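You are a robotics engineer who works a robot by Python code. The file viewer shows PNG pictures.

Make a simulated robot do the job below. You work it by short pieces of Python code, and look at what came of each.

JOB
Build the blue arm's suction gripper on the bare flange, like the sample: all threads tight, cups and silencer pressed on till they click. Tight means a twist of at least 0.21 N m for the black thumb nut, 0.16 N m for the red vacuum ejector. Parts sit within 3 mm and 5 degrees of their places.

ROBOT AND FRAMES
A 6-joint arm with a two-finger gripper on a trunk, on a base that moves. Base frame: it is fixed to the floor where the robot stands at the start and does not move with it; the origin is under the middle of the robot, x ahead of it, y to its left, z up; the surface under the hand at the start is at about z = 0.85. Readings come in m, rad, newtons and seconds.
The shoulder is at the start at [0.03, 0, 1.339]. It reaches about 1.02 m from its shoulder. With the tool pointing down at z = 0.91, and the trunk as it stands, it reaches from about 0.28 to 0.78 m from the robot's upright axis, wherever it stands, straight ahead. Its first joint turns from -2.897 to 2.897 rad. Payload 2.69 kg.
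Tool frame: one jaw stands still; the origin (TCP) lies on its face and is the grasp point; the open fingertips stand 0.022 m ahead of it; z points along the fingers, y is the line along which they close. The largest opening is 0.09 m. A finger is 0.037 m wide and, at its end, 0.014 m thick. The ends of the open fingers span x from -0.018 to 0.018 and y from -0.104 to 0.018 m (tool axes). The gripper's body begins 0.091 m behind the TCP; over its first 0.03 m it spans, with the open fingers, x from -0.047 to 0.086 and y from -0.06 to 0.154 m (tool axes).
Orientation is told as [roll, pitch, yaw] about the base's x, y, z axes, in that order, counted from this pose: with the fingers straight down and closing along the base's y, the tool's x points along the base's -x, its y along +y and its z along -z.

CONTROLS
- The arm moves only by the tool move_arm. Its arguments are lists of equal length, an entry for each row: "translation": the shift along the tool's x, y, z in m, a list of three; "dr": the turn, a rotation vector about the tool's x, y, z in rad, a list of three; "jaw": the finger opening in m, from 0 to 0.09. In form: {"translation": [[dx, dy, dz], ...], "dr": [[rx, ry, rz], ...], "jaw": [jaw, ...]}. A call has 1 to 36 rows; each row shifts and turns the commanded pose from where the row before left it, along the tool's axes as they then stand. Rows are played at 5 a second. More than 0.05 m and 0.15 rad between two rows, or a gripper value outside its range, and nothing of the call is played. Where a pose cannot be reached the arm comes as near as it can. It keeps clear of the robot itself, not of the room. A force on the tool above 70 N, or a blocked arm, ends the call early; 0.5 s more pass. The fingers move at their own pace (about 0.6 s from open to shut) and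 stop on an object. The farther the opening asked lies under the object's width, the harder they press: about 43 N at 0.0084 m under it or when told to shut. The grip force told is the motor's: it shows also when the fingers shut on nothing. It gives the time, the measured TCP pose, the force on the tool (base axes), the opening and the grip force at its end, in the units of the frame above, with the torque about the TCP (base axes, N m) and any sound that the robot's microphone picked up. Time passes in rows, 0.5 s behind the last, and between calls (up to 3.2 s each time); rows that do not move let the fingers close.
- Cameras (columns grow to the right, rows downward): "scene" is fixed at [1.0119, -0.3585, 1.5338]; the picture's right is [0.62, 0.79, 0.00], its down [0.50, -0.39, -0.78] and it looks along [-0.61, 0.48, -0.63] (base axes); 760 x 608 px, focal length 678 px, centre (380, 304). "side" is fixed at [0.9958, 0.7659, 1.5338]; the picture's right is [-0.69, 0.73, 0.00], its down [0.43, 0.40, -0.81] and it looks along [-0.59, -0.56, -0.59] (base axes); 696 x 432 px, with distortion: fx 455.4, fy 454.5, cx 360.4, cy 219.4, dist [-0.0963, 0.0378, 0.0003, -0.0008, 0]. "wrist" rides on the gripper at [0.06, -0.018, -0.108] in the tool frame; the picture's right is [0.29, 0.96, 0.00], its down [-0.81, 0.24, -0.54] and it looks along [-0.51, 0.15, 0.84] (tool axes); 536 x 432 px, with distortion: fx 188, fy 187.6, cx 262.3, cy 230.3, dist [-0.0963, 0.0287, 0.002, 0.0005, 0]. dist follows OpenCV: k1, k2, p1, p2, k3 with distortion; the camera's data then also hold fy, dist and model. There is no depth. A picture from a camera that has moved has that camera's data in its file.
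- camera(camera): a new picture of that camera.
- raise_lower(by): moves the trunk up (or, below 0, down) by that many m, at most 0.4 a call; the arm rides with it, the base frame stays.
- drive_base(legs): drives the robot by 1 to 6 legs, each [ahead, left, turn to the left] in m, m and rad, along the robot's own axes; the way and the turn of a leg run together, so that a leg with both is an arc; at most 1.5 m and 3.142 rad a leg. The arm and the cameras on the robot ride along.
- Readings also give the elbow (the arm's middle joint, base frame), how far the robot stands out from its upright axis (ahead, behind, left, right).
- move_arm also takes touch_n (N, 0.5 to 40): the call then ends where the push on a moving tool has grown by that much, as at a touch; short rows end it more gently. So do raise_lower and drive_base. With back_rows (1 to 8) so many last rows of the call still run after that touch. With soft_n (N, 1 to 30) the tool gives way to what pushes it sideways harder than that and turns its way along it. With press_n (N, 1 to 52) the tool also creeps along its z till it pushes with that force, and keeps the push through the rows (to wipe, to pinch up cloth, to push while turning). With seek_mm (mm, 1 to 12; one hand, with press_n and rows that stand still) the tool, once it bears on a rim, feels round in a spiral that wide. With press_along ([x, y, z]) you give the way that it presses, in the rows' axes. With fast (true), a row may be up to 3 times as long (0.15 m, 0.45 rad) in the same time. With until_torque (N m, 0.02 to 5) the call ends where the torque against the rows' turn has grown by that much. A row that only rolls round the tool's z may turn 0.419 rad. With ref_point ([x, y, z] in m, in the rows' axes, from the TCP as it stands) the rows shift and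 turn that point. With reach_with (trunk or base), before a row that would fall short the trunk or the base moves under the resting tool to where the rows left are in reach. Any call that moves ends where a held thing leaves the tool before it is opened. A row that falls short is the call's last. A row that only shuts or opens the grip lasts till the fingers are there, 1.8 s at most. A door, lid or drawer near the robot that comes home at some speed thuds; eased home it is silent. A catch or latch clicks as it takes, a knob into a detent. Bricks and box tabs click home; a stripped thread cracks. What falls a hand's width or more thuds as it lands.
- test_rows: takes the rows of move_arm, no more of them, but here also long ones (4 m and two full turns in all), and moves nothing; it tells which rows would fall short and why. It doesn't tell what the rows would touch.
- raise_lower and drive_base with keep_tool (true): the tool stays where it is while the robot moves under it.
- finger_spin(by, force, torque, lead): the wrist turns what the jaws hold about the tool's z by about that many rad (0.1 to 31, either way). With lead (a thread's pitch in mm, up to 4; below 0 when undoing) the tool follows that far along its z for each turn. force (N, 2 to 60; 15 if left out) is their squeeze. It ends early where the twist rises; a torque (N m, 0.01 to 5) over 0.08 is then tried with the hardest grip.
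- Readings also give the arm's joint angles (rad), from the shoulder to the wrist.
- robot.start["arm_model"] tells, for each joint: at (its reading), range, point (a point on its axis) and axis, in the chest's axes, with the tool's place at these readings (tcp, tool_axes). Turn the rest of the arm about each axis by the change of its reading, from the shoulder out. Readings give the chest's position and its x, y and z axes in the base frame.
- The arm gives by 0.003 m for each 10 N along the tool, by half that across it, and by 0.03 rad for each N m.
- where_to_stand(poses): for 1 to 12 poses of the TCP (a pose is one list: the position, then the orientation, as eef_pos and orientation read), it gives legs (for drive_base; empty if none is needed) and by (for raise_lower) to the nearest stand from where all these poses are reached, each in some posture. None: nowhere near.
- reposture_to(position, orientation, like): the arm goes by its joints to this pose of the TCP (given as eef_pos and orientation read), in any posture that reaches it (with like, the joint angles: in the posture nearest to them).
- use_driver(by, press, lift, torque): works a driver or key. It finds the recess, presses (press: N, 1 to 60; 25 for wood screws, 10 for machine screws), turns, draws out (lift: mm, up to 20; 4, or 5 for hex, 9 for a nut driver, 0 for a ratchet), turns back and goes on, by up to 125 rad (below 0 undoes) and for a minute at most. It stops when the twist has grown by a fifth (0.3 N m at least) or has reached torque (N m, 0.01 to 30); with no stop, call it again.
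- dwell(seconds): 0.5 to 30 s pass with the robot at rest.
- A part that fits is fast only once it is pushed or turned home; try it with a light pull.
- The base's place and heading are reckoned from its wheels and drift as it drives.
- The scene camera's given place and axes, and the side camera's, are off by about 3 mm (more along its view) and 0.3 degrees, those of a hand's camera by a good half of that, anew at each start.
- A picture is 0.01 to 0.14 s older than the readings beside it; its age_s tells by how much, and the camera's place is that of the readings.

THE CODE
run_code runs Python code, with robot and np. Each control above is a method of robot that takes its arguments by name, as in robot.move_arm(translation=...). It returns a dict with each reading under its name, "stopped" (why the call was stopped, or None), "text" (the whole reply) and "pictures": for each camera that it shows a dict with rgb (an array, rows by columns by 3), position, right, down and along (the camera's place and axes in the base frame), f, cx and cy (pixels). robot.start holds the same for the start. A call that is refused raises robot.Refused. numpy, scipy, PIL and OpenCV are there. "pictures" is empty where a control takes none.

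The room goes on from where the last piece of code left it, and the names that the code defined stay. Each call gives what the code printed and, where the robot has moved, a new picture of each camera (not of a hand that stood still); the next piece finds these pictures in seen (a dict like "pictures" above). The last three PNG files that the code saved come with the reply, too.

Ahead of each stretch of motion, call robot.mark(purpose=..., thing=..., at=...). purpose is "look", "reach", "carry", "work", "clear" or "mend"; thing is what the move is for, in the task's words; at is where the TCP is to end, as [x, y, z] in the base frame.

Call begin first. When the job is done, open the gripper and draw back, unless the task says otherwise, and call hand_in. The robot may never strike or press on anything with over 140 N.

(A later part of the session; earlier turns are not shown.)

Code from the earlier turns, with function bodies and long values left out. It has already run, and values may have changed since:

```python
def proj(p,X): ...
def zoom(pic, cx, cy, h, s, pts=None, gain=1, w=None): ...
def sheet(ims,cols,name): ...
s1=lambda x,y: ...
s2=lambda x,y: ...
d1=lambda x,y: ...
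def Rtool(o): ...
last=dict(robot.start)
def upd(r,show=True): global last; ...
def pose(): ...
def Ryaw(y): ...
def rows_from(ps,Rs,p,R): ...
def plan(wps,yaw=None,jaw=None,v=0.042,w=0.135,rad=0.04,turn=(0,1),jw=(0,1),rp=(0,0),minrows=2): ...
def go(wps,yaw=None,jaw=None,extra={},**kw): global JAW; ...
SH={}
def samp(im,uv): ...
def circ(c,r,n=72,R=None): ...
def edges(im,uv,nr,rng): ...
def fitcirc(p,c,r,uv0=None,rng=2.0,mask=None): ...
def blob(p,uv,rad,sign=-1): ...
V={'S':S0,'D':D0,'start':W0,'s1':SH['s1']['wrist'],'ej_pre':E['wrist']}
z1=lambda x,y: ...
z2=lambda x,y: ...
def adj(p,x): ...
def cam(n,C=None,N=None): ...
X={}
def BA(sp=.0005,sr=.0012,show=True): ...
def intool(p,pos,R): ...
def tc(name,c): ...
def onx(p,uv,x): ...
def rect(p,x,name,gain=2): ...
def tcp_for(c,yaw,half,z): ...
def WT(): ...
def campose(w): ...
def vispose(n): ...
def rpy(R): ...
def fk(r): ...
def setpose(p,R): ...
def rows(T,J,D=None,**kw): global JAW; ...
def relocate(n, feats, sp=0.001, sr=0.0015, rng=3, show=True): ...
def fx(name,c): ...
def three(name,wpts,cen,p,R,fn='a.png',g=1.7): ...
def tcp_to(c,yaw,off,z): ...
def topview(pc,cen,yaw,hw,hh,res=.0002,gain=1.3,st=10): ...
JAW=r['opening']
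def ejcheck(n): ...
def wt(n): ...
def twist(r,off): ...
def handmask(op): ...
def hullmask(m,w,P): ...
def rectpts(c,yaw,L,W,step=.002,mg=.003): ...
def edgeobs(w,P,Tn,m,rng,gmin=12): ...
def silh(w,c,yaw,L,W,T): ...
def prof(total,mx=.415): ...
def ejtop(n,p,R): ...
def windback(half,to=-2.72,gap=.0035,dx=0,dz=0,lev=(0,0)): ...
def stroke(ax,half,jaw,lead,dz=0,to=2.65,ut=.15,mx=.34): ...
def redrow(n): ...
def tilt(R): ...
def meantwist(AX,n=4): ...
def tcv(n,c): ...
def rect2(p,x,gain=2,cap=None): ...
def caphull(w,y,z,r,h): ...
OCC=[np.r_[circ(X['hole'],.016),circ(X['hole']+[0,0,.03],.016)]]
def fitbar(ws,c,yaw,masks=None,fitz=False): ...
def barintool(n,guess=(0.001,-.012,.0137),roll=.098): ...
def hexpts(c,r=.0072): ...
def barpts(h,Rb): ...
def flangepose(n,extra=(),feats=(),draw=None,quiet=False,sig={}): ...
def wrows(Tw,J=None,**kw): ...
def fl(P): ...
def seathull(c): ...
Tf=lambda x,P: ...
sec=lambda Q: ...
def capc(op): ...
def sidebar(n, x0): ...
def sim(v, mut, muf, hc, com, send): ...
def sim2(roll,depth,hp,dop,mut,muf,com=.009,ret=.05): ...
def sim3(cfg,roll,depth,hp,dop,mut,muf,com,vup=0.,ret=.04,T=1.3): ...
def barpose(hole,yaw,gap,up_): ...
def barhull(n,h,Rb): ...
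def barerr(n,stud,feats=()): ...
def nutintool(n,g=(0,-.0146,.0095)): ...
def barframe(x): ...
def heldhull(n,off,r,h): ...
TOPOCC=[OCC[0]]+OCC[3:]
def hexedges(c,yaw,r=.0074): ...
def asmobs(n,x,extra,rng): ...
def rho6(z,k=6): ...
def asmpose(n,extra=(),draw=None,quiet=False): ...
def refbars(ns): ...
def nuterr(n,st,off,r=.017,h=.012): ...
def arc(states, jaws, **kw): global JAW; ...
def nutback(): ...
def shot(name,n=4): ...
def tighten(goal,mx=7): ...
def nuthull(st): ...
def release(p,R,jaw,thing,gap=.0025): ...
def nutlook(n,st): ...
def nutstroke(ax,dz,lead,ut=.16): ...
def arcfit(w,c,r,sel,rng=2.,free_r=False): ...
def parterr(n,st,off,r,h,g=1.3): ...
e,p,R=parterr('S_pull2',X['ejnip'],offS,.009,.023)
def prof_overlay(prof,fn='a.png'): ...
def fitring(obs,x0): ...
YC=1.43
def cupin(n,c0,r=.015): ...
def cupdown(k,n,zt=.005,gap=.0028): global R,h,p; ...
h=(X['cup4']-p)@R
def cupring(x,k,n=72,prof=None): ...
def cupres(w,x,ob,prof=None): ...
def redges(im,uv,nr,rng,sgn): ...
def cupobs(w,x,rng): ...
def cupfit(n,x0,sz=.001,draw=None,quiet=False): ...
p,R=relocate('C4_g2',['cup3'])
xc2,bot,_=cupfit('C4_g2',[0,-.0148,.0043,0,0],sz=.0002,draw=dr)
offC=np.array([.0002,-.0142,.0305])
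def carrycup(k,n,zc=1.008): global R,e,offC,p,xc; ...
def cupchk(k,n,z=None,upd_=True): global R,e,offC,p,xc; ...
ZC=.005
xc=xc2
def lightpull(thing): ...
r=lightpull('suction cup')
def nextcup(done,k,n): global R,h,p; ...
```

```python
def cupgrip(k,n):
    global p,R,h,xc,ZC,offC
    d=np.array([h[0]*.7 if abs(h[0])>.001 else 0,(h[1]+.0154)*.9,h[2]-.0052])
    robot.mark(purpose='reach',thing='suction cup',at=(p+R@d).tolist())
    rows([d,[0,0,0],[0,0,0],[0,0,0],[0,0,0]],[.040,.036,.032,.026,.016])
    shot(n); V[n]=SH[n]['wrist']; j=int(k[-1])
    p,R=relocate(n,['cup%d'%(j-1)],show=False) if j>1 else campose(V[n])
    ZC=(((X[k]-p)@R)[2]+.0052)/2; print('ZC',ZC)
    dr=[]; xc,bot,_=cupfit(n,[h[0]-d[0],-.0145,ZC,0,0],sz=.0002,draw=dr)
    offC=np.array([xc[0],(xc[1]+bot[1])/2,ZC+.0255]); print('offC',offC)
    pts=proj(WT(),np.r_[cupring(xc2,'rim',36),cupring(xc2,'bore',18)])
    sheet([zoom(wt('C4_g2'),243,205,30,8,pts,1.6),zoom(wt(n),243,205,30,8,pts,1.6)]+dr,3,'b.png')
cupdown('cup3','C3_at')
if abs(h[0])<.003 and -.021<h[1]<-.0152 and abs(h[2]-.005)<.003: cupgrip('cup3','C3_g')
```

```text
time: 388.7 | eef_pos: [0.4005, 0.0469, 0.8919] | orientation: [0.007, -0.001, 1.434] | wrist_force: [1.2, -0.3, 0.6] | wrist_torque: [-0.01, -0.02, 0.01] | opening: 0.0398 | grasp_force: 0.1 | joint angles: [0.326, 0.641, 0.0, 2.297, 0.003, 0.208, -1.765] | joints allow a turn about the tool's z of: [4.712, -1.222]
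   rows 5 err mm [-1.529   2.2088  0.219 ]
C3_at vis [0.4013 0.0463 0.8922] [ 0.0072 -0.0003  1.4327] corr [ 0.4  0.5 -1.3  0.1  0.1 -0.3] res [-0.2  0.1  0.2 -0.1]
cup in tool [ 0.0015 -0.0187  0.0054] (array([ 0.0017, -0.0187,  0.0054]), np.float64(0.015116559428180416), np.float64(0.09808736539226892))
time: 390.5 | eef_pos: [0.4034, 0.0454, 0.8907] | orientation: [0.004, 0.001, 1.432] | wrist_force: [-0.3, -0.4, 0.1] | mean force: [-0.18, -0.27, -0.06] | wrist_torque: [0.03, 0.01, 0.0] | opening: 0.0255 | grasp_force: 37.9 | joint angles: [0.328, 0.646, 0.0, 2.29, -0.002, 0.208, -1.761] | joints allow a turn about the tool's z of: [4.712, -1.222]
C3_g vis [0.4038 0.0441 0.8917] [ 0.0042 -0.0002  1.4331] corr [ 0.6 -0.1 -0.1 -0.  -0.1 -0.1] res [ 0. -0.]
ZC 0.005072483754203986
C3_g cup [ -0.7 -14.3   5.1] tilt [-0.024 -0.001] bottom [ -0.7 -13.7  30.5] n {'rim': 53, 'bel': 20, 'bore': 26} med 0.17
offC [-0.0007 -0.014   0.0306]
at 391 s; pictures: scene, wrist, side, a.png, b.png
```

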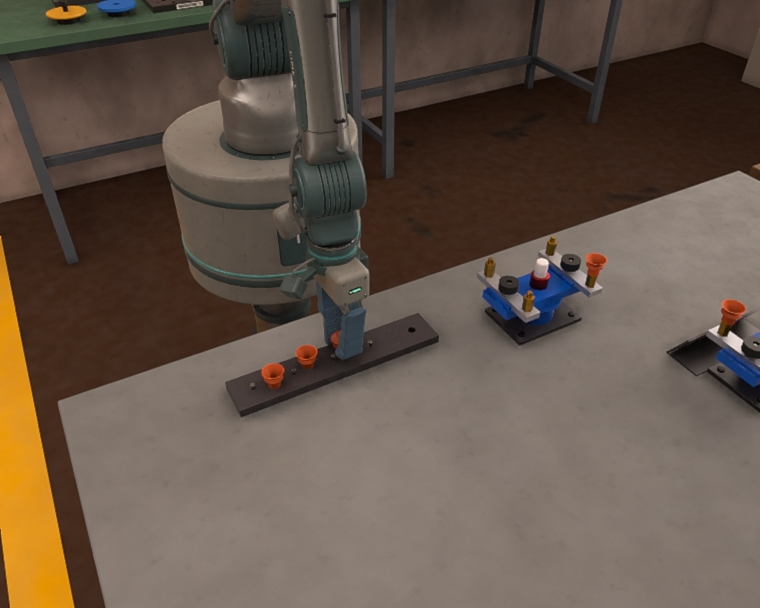

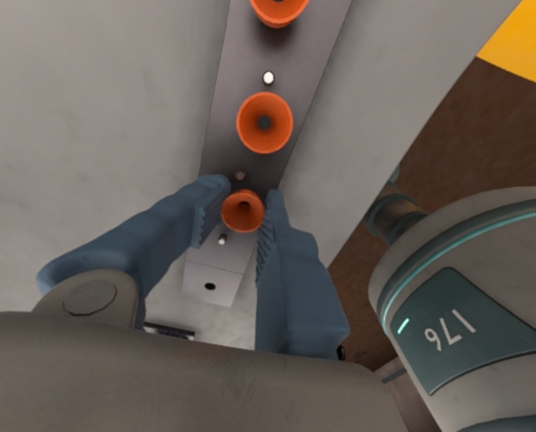

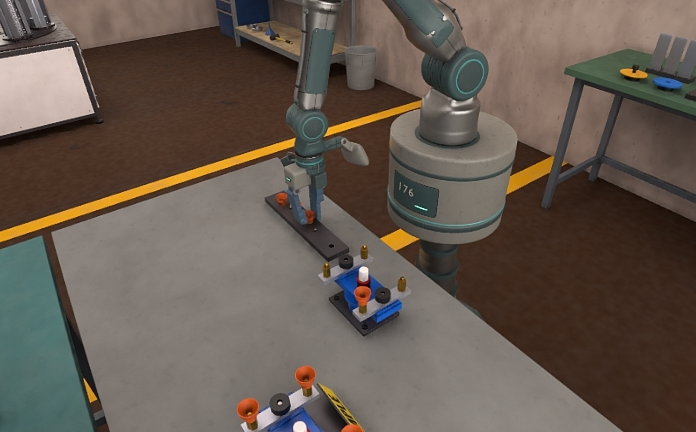

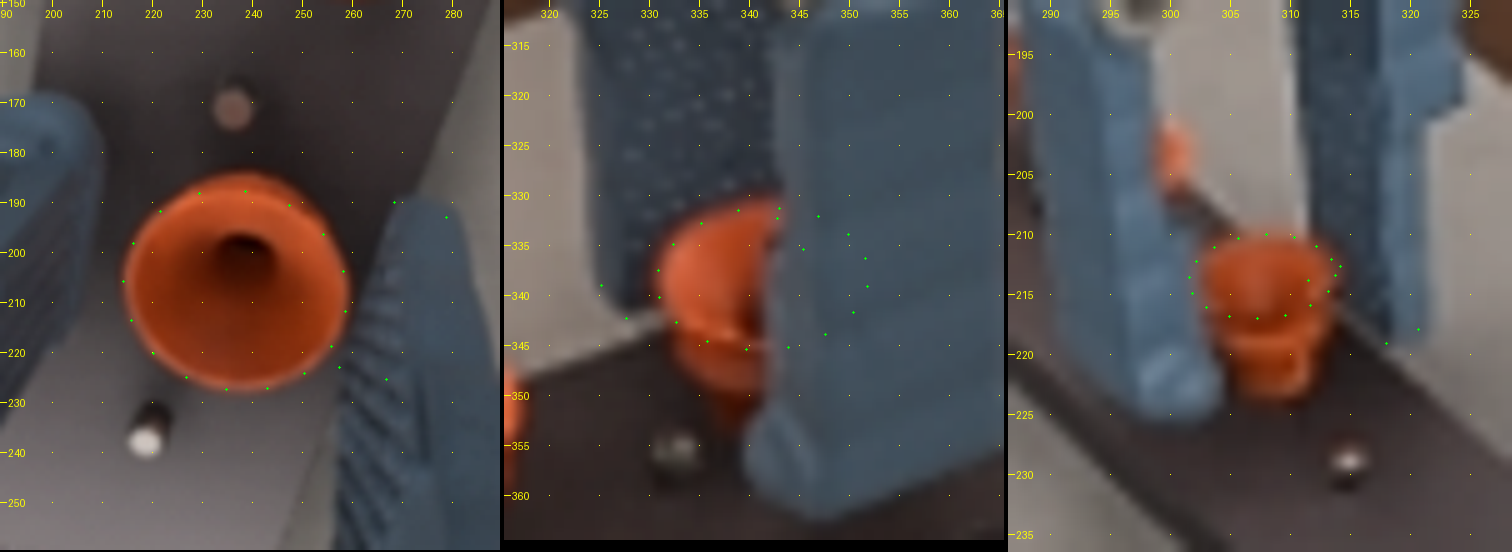

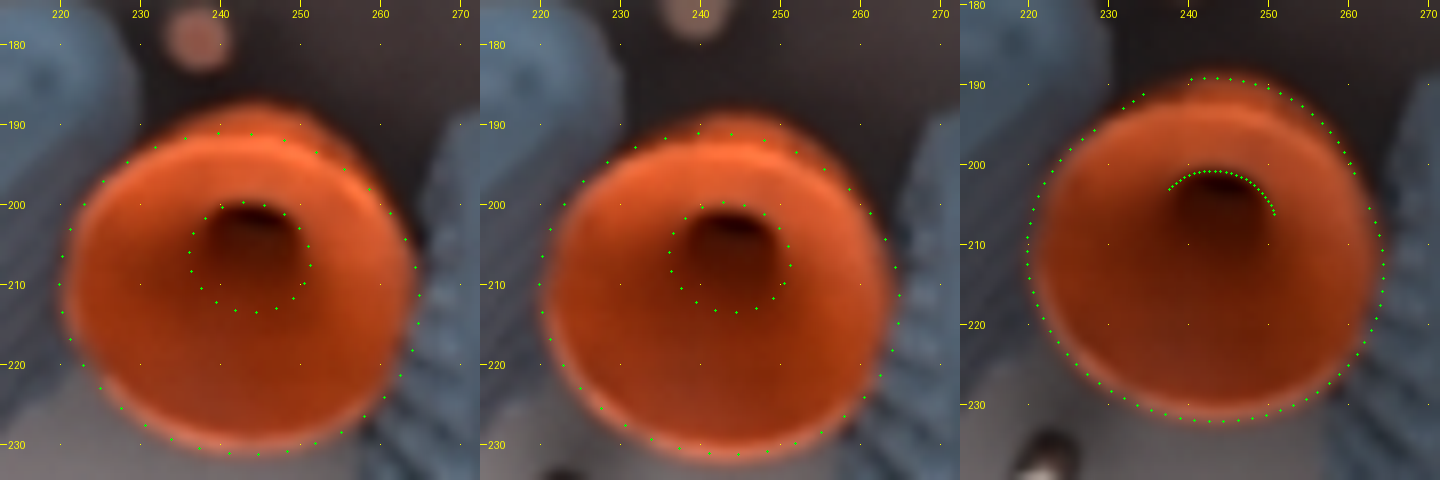

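```python
xg=xc.copy()
carrycup('nipAn','C3_hov'); xc=xg
```

```text
time: 394.2 | eef_pos: [0.4781, 0.3975, 0.9821] | orientation: [-0.001, 0.003, 1.431] | wrist_force: [0.1, 0.4, 0.1] | wrist_torque: [0.01, 0.01, 0.0] | opening: 0.0255 | grasp_force: 37.9 | joint angles: [-0.469, 0.572, 0.0, 1.967, -0.003, 0.602, -0.96] | joints allow a turn about the tool's z of: [3.84, -1.92]
   rows 13 err mm [-0.2081  0.4385 -3.0418]
C3_hov cup [ -1.7 -14.6   5.4] tilt [-0.086 -0.055] bottom [ -3.1 -12.4  30.6] n {'rim': 46, 'bel': 17, 'bore': 26} med 0.63
C3_hov pose [0.479  0.3992 0.983 ] [-0.0008  0.0032  1.4306] corr [-0.1  0.7  0.6  0.3  0.2 -0.3] n {'F': 65, 'A': 58, 'B': 38} med 0.1
nipple in tool [ 0.0015 -0.0136  0.0335] err [2.2 0.5 2.9] tilt [-0.0033 -0.0004]
at 394 s; pictures: scene, wrist, side, a.png
```

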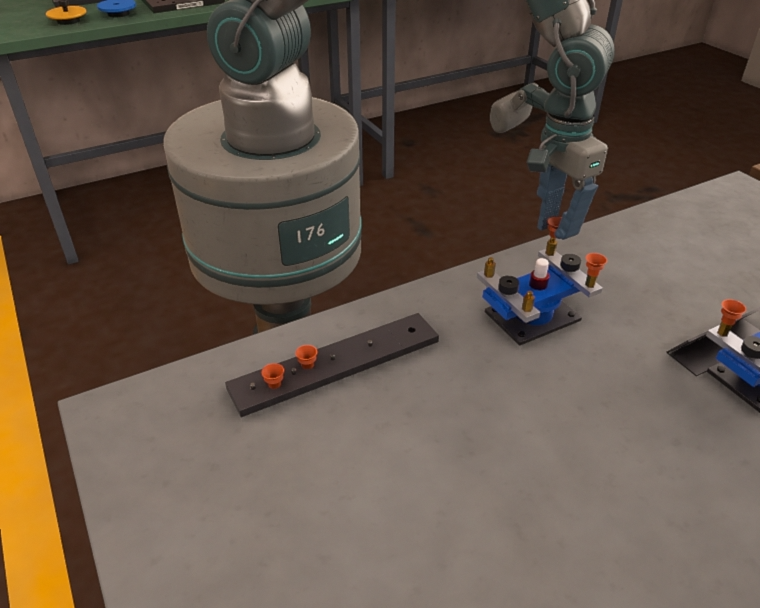

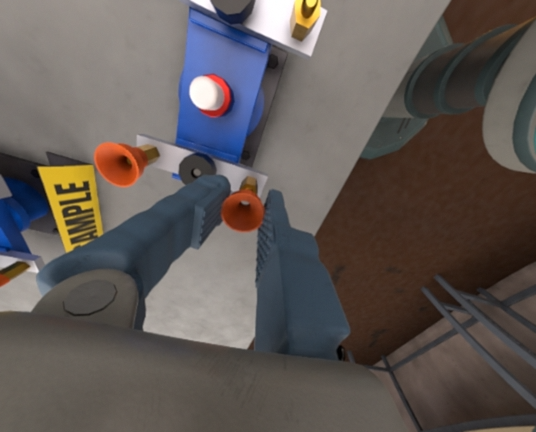

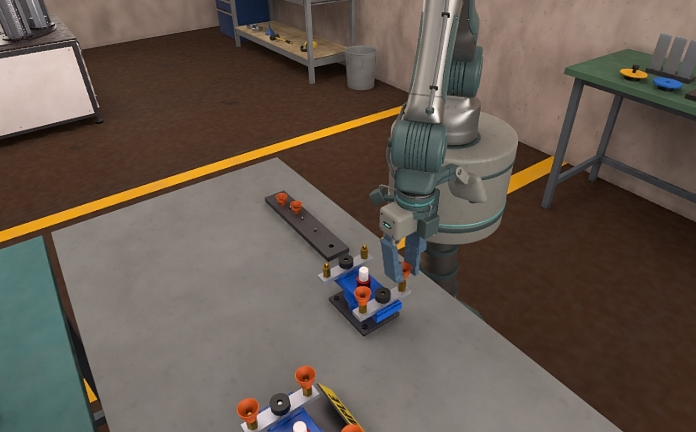

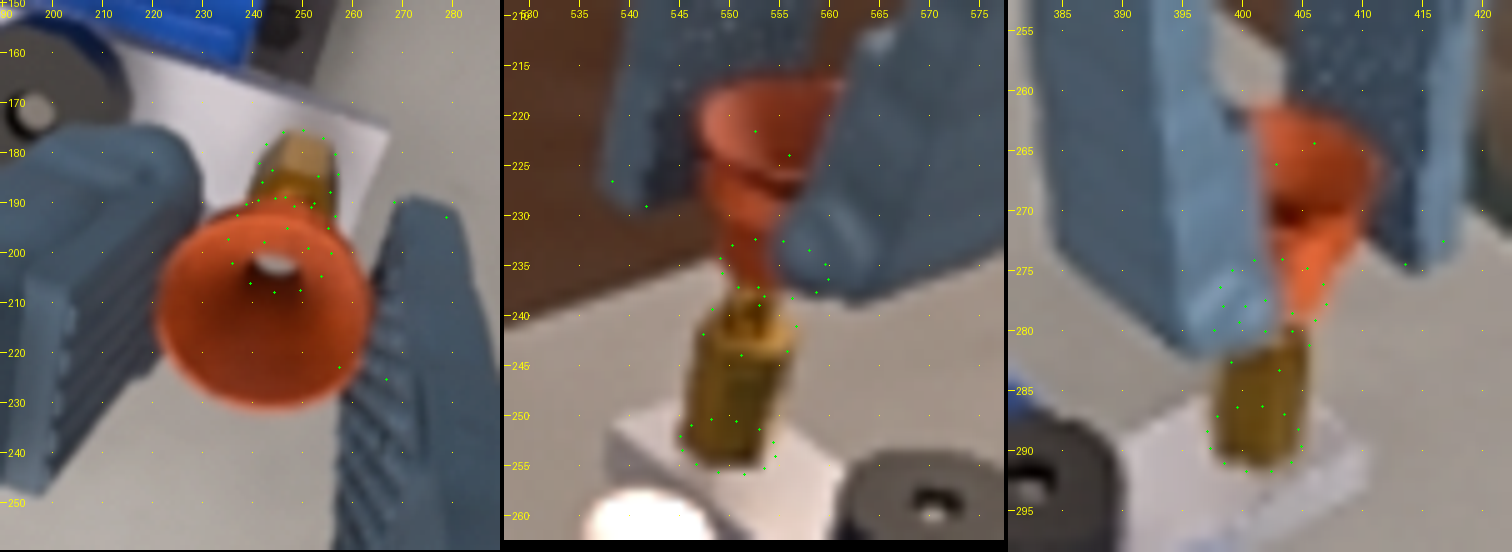

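```python
offC[1]=-.0144; e=(X['nipAn']-p)@R-offC
def seat(k,n):
    global r
    robot.mark(purpose='carry',thing='suction cup',at=(p+R@[e[0],e[1],e[2]+.0065]).tolist())
    if np.linalg.norm(e[:2])>.001:
        rows([[e[0]*.85,e[1]*.85,0],[0,0,max(e[2]-.0025,0)]],JAW); cupchk(k,n+'_h2',upd_=False)
    if np.linalg.norm(e[:2])>.0015: return False
    dz=e[2]+.0068
    r=rows([[e[0]*.8,e[1]*.8,.001]]+[[0,0,(dz-.001)/4]]*4,JAW,touch_n=4)
    cupchk(k,n+'_t',upd_=False); return e[2]<-.004
ok=seat('nipAn','C3'); print(ok)
```

```text
time: 394.9 | eef_pos: [0.4762, 0.3959, 0.982] | orientation: [-0.001, 0.003, 1.431] | wrist_force: [0.3, 0.1, 0.1] | wrist_torque: [-0.01, -0.01, -0.03] | opening: 0.0255 | grasp_force: 37.9 | joint angles: [-0.468, 0.567, 0.0, 1.976, -0.005, 0.599, -0.962] | joints allow a turn about the tool's z of: [3.84, -1.92]
C3_h2 cup [ -1.2 -14.3   5.3] tilt [-0.022 -0.085] bottom [ -3.3 -13.7  30.6] n {'rim': 42, 'bel': 5, 'bore': 26} med 0.53
C3_h2 pose [0.4776 0.3965 0.9836] [-0.0008  0.0038  1.4313] corr [ 0.5 -0.1 -0.1  0.   0.4 -0.8] n {'F': 62, 'A': 53, 'B': 43} med 0.11
nipple in tool [-0.0014 -0.0146  0.034 ] err [-0.8 -0.2  3.4] tilt [-0.0038 -0.0003]
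time: 396.2 | eef_pos: [0.4774, 0.3974, 0.9735] | orientation: [-0.001, 0.003, 1.431] | wrist_force: [0.9, 0.3, 0.4] | wrist_torque: [0.01, -0.04, 0.01] | opening: 0.0255 | grasp_force: 37.4 | joint angles: [-0.469, 0.588, 0.0, 1.974, -0.005, 0.579, -0.96] | joints allow a turn about the tool's z of: [3.84, -1.92]
C3_t cup [ -0.5 -14.2   5. ] tilt [ 0.002 -0.056] bottom [ -1.9 -14.2  30.4] n {'rim': 44, 'bel': 11, 'bore': 26} med 0.37
C3_t pose [0.4786 0.3975 0.9743] [0.     0.0041 1.4304] corr [-0.3  1.5 -0.8  0.3  0.3 -0.1] n {'F': 59, 'A': 53, 'B': 36} med 0.1
nipple in tool [-0.0003 -0.0138  0.0247] err [ 0.4  0.6 -5.9] tilt [-0.004   0.0006]
True
at 396 s; pictures: scene, wrist, side, a.png
```

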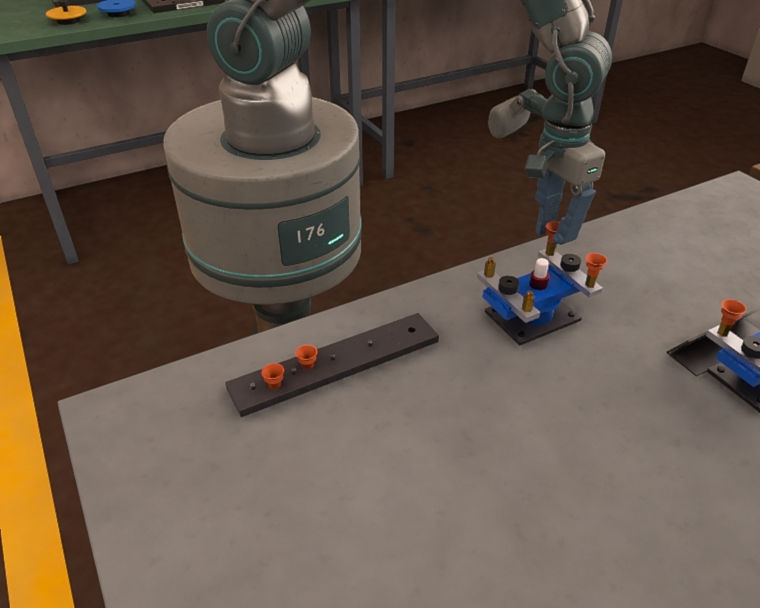

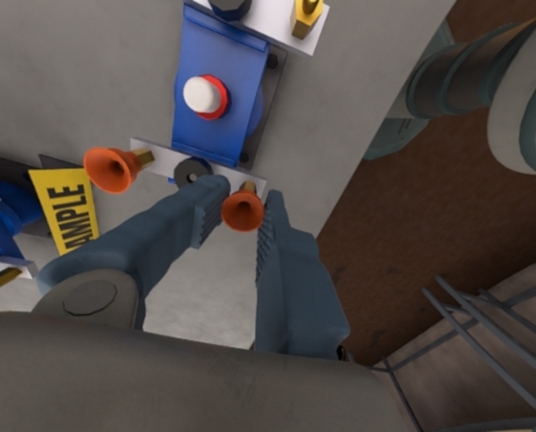

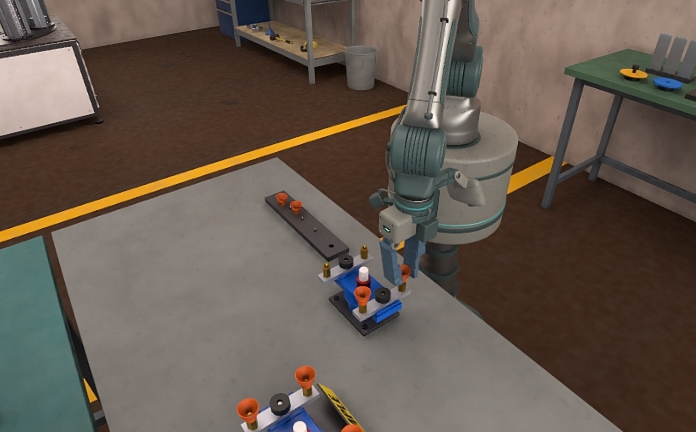

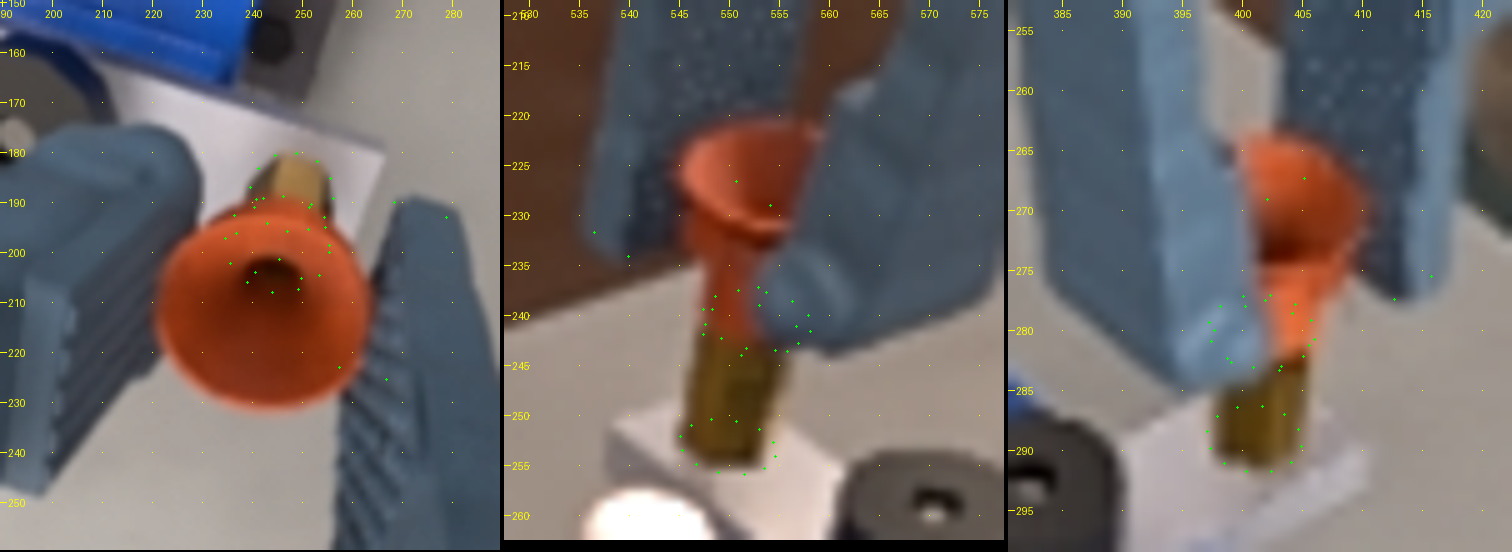

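```python
def presshome(k,n):
    global r
    robot.mark(purpose='work',thing='suction cup',at=(p+R@[0,0,e[2]+.008]).tolist())
    r=rows([[0,0,0]]*6,JAW,press_n=16); hd=str(r.get('heard'))
    cupchk(k,n+'_p',upd_=False)
    if 'snap' in hd and 'pop' not in hd:
        r=lightpull('suction cup'); cupchk(k,n+'_pull',upd_=False)
presshome('nipAn','C3')
```

```text
time: 397.6 | eef_pos: [0.4782, 0.3976, 0.9709] | orientation: [-0.006, 0.002, 1.428] | wrist_force: [-3.7, 1.2, 13.4] | mean force: [-2.91, -0.22, 13.41] | wrist_torque: [-0.06, -0.17, -0.04] | opening: 0.0255 | grasp_force: 37.7 | joint angles: [-0.471, 0.595, 0.0, 1.97, -0.01, 0.569, -0.951] | joints allow a turn about the tool's z of: [3.84, -1.92] | heard: snap
C3_p cup [ -0.5 -14.1   5. ] tilt [-0.018 -0.048] bottom [ -1.7 -13.6  30.3] n {'rim': 45, 'bel': 9, 'bore': 26} med 0.38
C3_p pose [0.4782 0.3976 0.971 ] [-0.0076  0.0026  1.4304] corr [ 0.3  0.7  0.   0.2  0.7 -1.1] n {'F': 51, 'A': 51, 'B': 35} med 0.11
nipple in tool [-0.0002 -0.0141  0.0216] err [ 0.5  0.3 -9. ] tilt [-0.0037 -0.0071]
time: 398.5 | eef_pos: [0.4782, 0.3976, 0.9709] | orientation: [-0.006, 0.002, 1.43] | wrist_force: [-2.4, 1.1, 2.4] | mean force: [-1.97, 0.97, 3.93] | wrist_torque: [-0.03, -0.21, -0.04] | opening: 0.0255 | grasp_force: 37.2 | joint angles: [-0.471, 0.592, 0.0, 1.976, -0.01, 0.567, -0.953] | joints allow a turn about the tool's z of: [3.84, -1.92]
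time: 399.4 | eef_pos: [0.4782, 0.3976, 0.9709] | orientation: [-0.006, 0.003, 1.43] | wrist_force: [-0.9, -0.8, -3.2] | mean force: [-2.17, 0.16, -1.62] | wrist_torque: [-0.04, -0.19, -0.07] | opening: 0.0255 | grasp_force: 36.7 | joint angles: [-0.471, 0.592, 0.0, 1.976, -0.01, 0.569, -0.953] | joints allow a turn about the tool's z of: [3.84, -1.92]
steps mm 4.872727272727272 2.243137254901961
C3_pull cup [ -0.5 -14.1   4.9] tilt [-0.014 -0.045] bottom [ -1.6 -13.7  30.3] n {'rim': 46, 'bel': 12, 'bore': 26} med 0.4
C3_pull pose [0.4782 0.3976 0.9711] [-0.0068  0.003   1.4316] corr [ 0.4  0.8  0.   0.2  0.7 -1.1] n {'F': 50, 'A': 52, 'B': 35} med 0.1
nipple in tool [-0.0002 -0.0141  0.0216] err [ 0.5  0.3 -9. ] tilt [-0.0039 -0.0064]
at 399 s; pictures: scene, wrist, side, a.png
```

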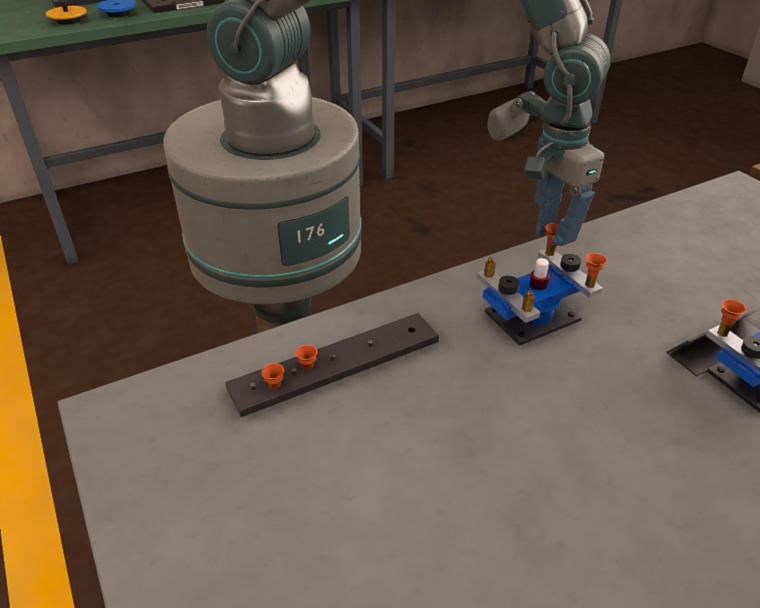

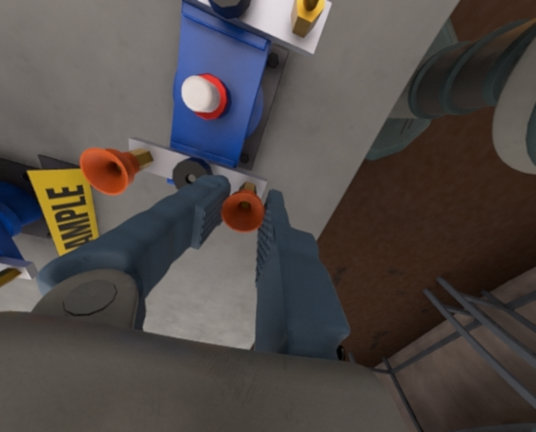

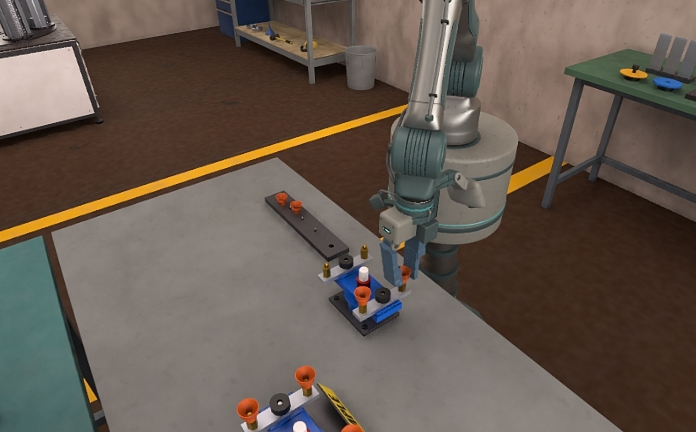

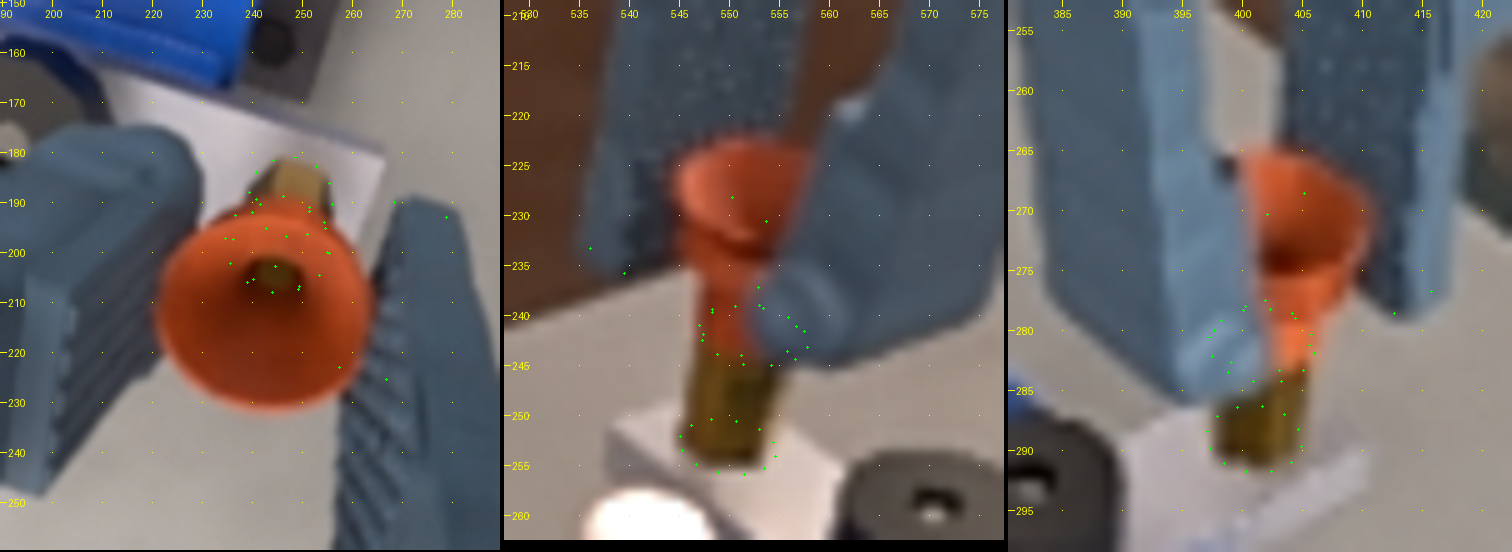

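```python
nextcup('nipAn','cup2','C2_pre')
```

```text
time: 400.4 | eef_pos: [0.4731, 0.3986, 0.973] | orientation: [-0.001, -0.001, 1.43] | wrist_force: [-0.2, 0.2, 0.2] | wrist_torque: [-0.02, 0.0, 0.0] | opening: 0.0395 | grasp_force: 0.0 | joint angles: [-0.475, 0.585, 0.0, 1.984, 0.002, 0.569, -0.96] | joints allow a turn about the tool's z of: [3.84, -1.92]
time: 404.2 | eef_pos: [0.3886, -0.0111, 0.9228] | orientation: [0.007, -0.002, 1.425] | wrist_force: [-0.3, 0.5, 0.5] | wrist_torque: [0.01, 0.0, 0.01] | opening: 0.0395 | grasp_force: 0.0 | joint angles: [0.473, 0.571, 0.0, 2.274, 0.0, 0.304, -1.901] | joints allow a turn about the tool's z of: [4.887, -1.047]
   rows 14 err mm [-3.4913 -0.5839  0.1734]
   cup2 [233.9 194. ] [-1.32  1.95] 15.14 0.09
   cup1 [236.1 117.5] [-2.38  1.32] 15.12 0.08
C2_pre vis [ 0.388  -0.0109  0.9217] [ 0.007  -0.0015  1.4232] corr [ 1.2 -1.5  0.8 -0.3 -0.  -0.7] res [-0.3 -0.3  0.3  0.1]
[-0.001  -0.0242  0.0349] (array([-0.0012, -0.0239,  0.0349]), np.float64(0.015082456110021849), np.float64(0.09727434096412707))
at 404 s; pictures: scene, wrist, side, a.png
```

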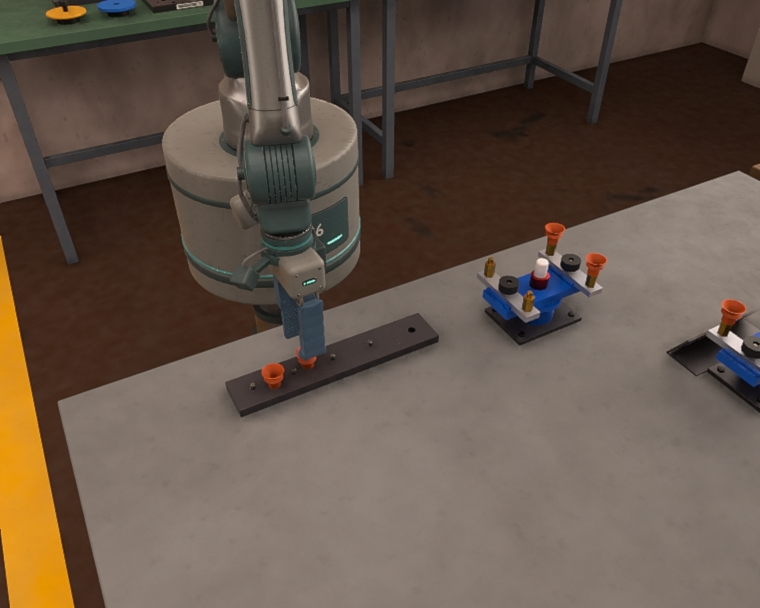

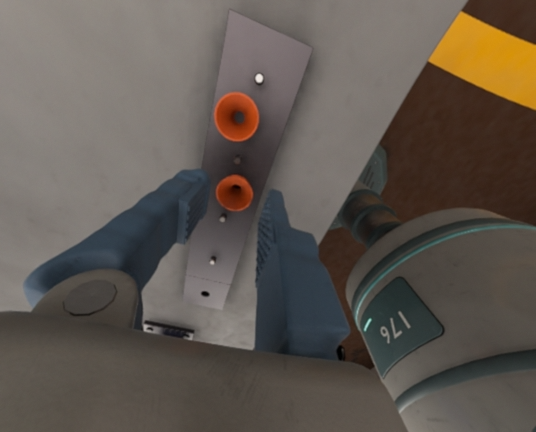

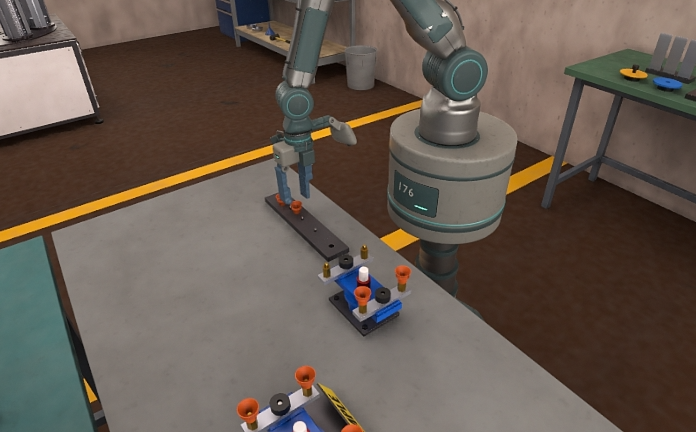

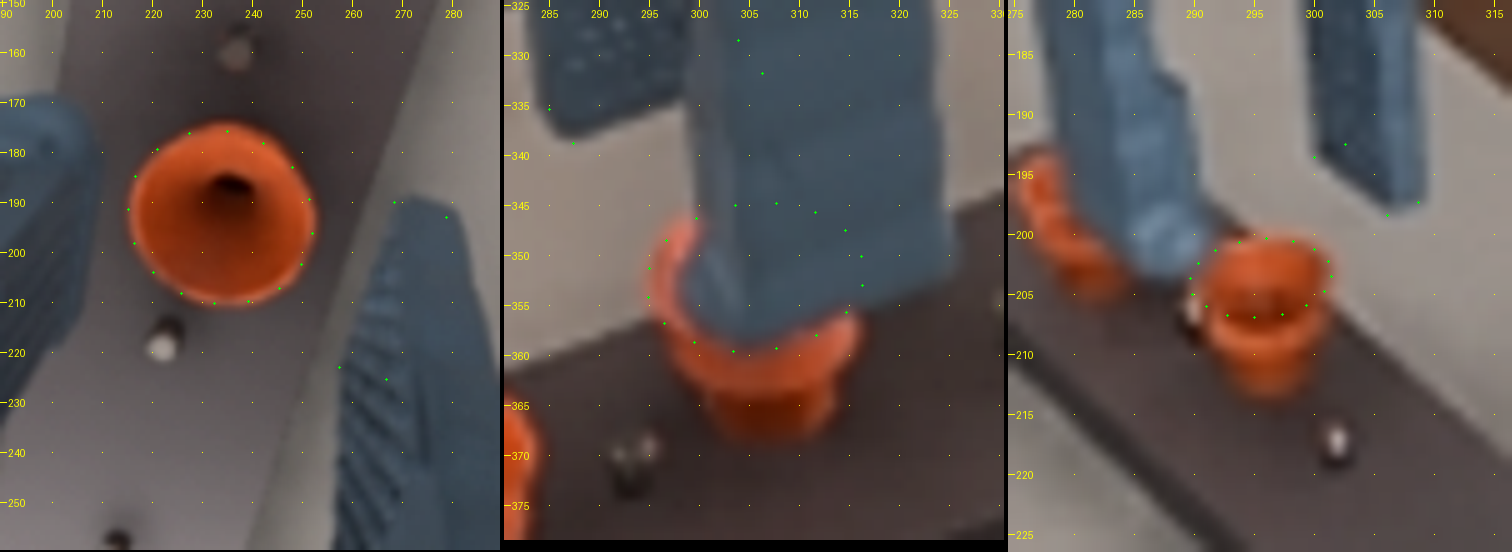

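```python
cupdown('cup2','C2_at',gap=.0042)
if abs(h[0])<.003 and -.022<h[1]<-.0152 and abs(h[2]-.005)<.003: cupgrip('cup2','C2_g')
```

```text
time: 405.5 | eef_pos: [0.3929, -0.0089, 0.8931] | orientation: [0.001, 0.001, 1.431] | wrist_force: [0.0, -0.9, -0.6] | wrist_torque: [-0.01, -0.01, 0.0] | opening: 0.0395 | grasp_force: 0.1 | joint angles: [0.464, 0.649, 0.0, 2.258, -0.007, 0.23, -1.892] | joints allow a turn about the tool's z of: [4.887, -1.047]
   rows 5 err mm [0.0166 1.7284 1.4734]
C2_at vis [ 0.3938 -0.0101  0.8925] [-0.      0.0025  1.4305] corr [ 0.1 -0.6  0.5 -0.1  0.3 -0.6] res [-0.4 -0.1  0.3  0.1]
cup in tool [ 0.0007 -0.0184  0.0059] (array([ 0.0007, -0.0181,  0.0059]), np.float64(0.014977894333480747), np.float64(0.10217083531301963))
time: 407.2 | eef_pos: [0.3984, -0.0108, 0.8945] | orientation: [-0.001, 0.003, 1.431] | wrist_force: [0.1, -0.5, -0.2] | mean force: [0.0, -0.07, 0.15] | wrist_torque: [-0.01, -0.02, -0.02] | opening: 0.0259 | grasp_force: 38.1 | joint angles: [0.463, 0.651, 0.0, 2.25, -0.007, 0.234, -1.888] | joints allow a turn about the tool's z of: [4.887, -1.047]
C2_g vis [ 0.396  -0.0105  0.8943] [-0.0028  0.0049  1.4316] corr [ 0.7 -0.2 -0.1 -0.1 -0.2 -0.1] res [ 0. -0.]
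ZC 0.006461270231189519
C2_g cup [ -0.4 -14.4   6.5] tilt [-0.023 -0.009] bottom [ -0.7 -13.8  31.9] n {'rim': 53, 'bel': 22, 'bore': 26} med 0.21
offC [-0.0004 -0.0141  0.032 ]
at 407 s; pictures: scene, wrist, side, a.png, b.png
```

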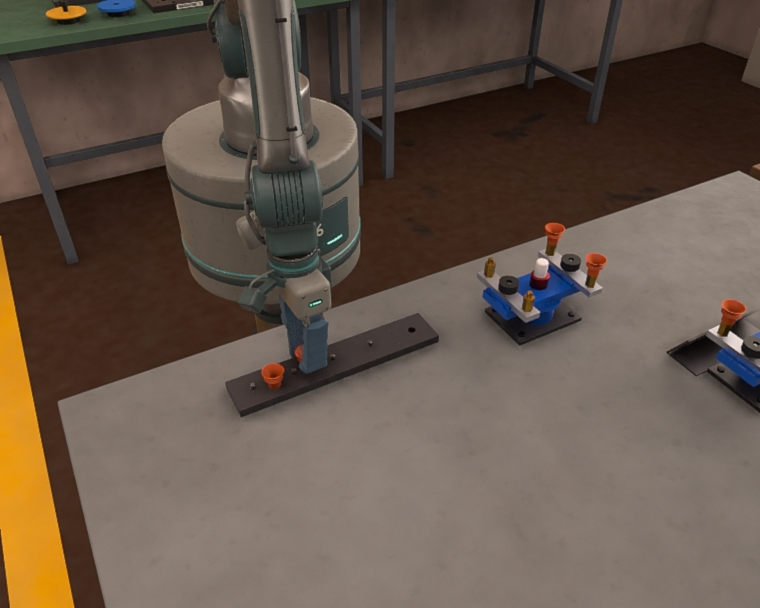

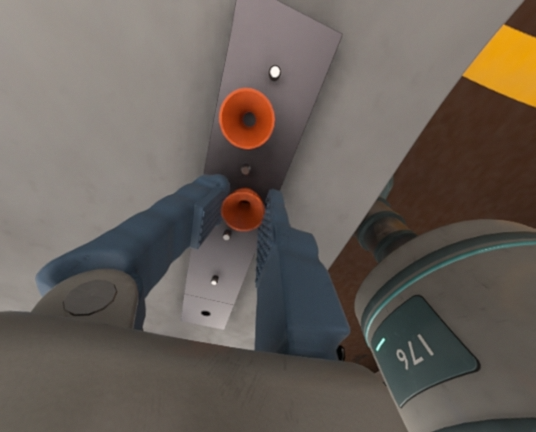

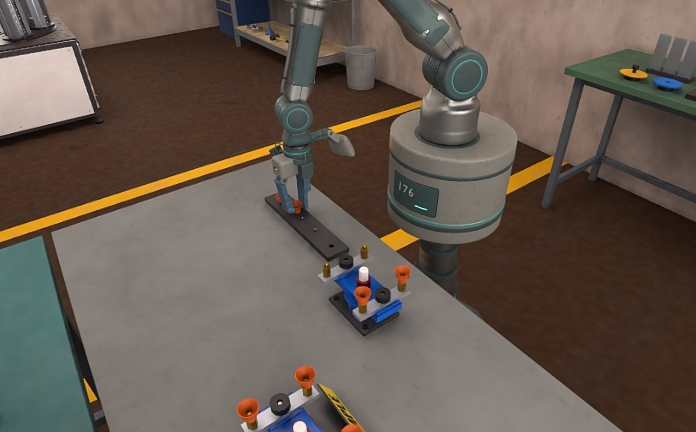

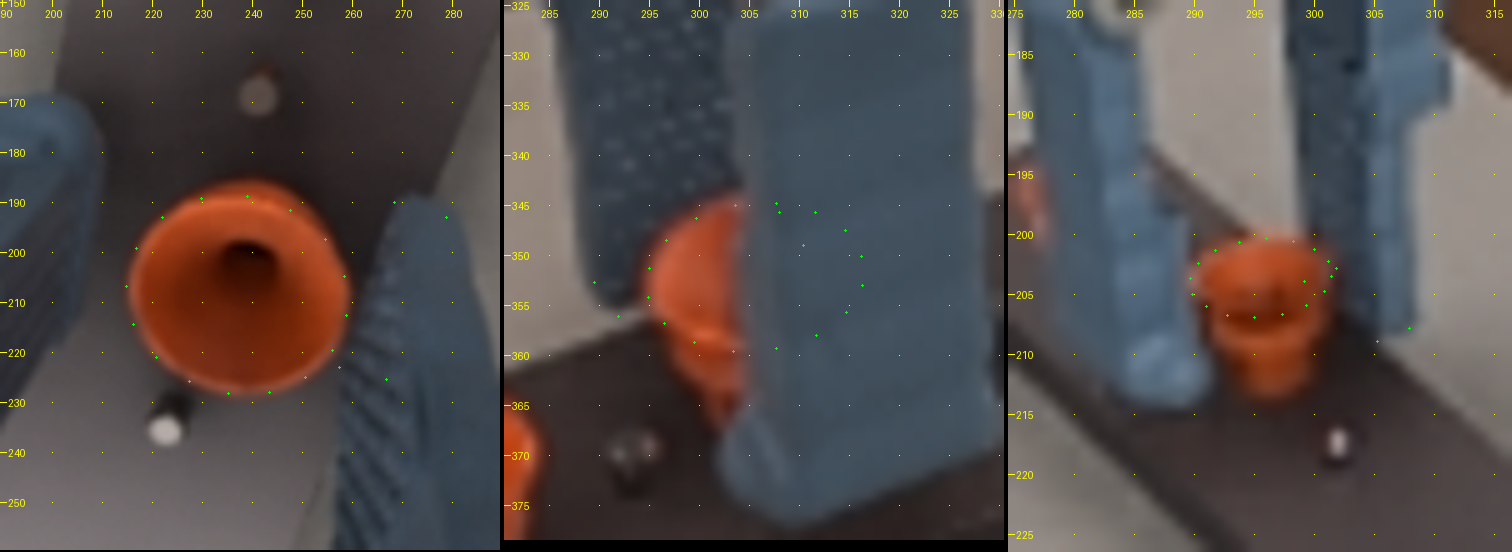

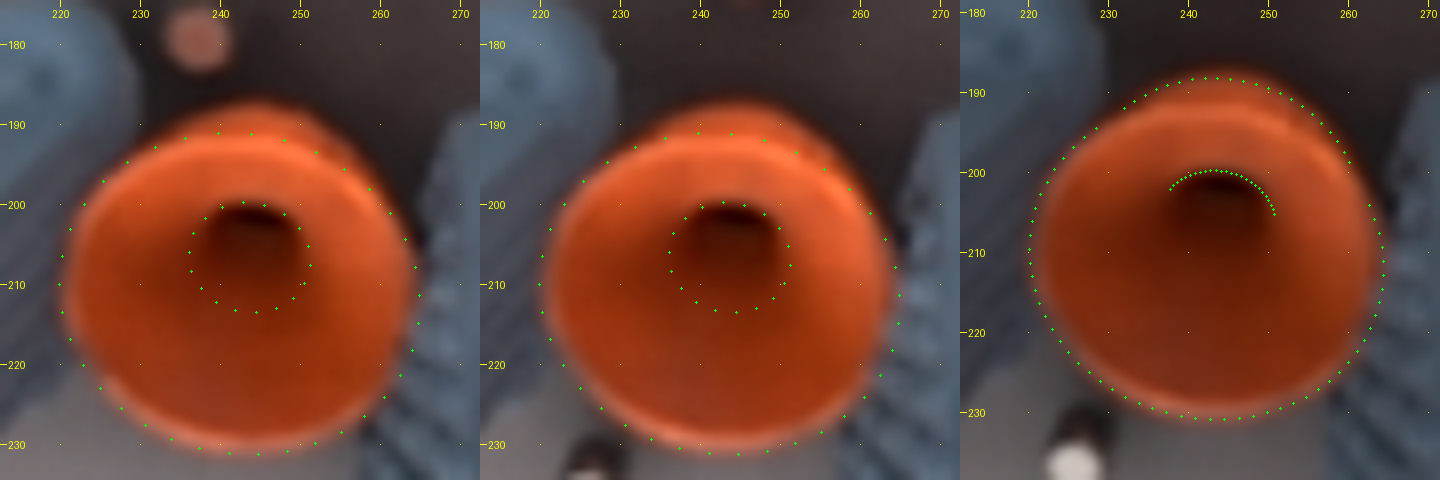

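```python
ZC=.0057; offC=np.array([0.0001,-.0142,.0312]); xg=xc.copy()
carrycup('nipBf','C2_hov'); xc=xg
```

```text
time: 410.8 | eef_pos: [0.5485, 0.2664, 0.9833] | orientation: [0.003, -0.002, 1.432] | wrist_force: [0.3, 0.5, -0.6] | wrist_torque: [0.0, 0.04, 0.01] | opening: 0.0259 | grasp_force: 37.8 | joint angles: [-0.18, 0.607, 0.0, 1.885, 0.007, 0.646, -1.258] | joints allow a turn about the tool's z of: [4.189, -1.745]
   rows 12 err mm [-0.6746 -0.1047 -2.4693]
C2_hov cup [  0.  -14.2   5.7] tilt [ 0.008 -0.019] bottom [ -0.5 -14.4  31. ] n {'rim': 47, 'bel': 13, 'bore': 25} med 0.2
C2_hov pose [0.5491 0.2664 0.9852] [ 0.0006 -0.0016  1.4308] corr [-0.4  0.6  0.2 -0.2  0.  -0.3] n {'F': 61, 'A': 42, 'B': 38} med 0.11
nipple in tool [ 0.     -0.0142  0.0357] err [-0.1 -0.   4.5] tilt [0.0017 0.0003]
at 411 s; pictures: scene, wrist, side, a.png
```

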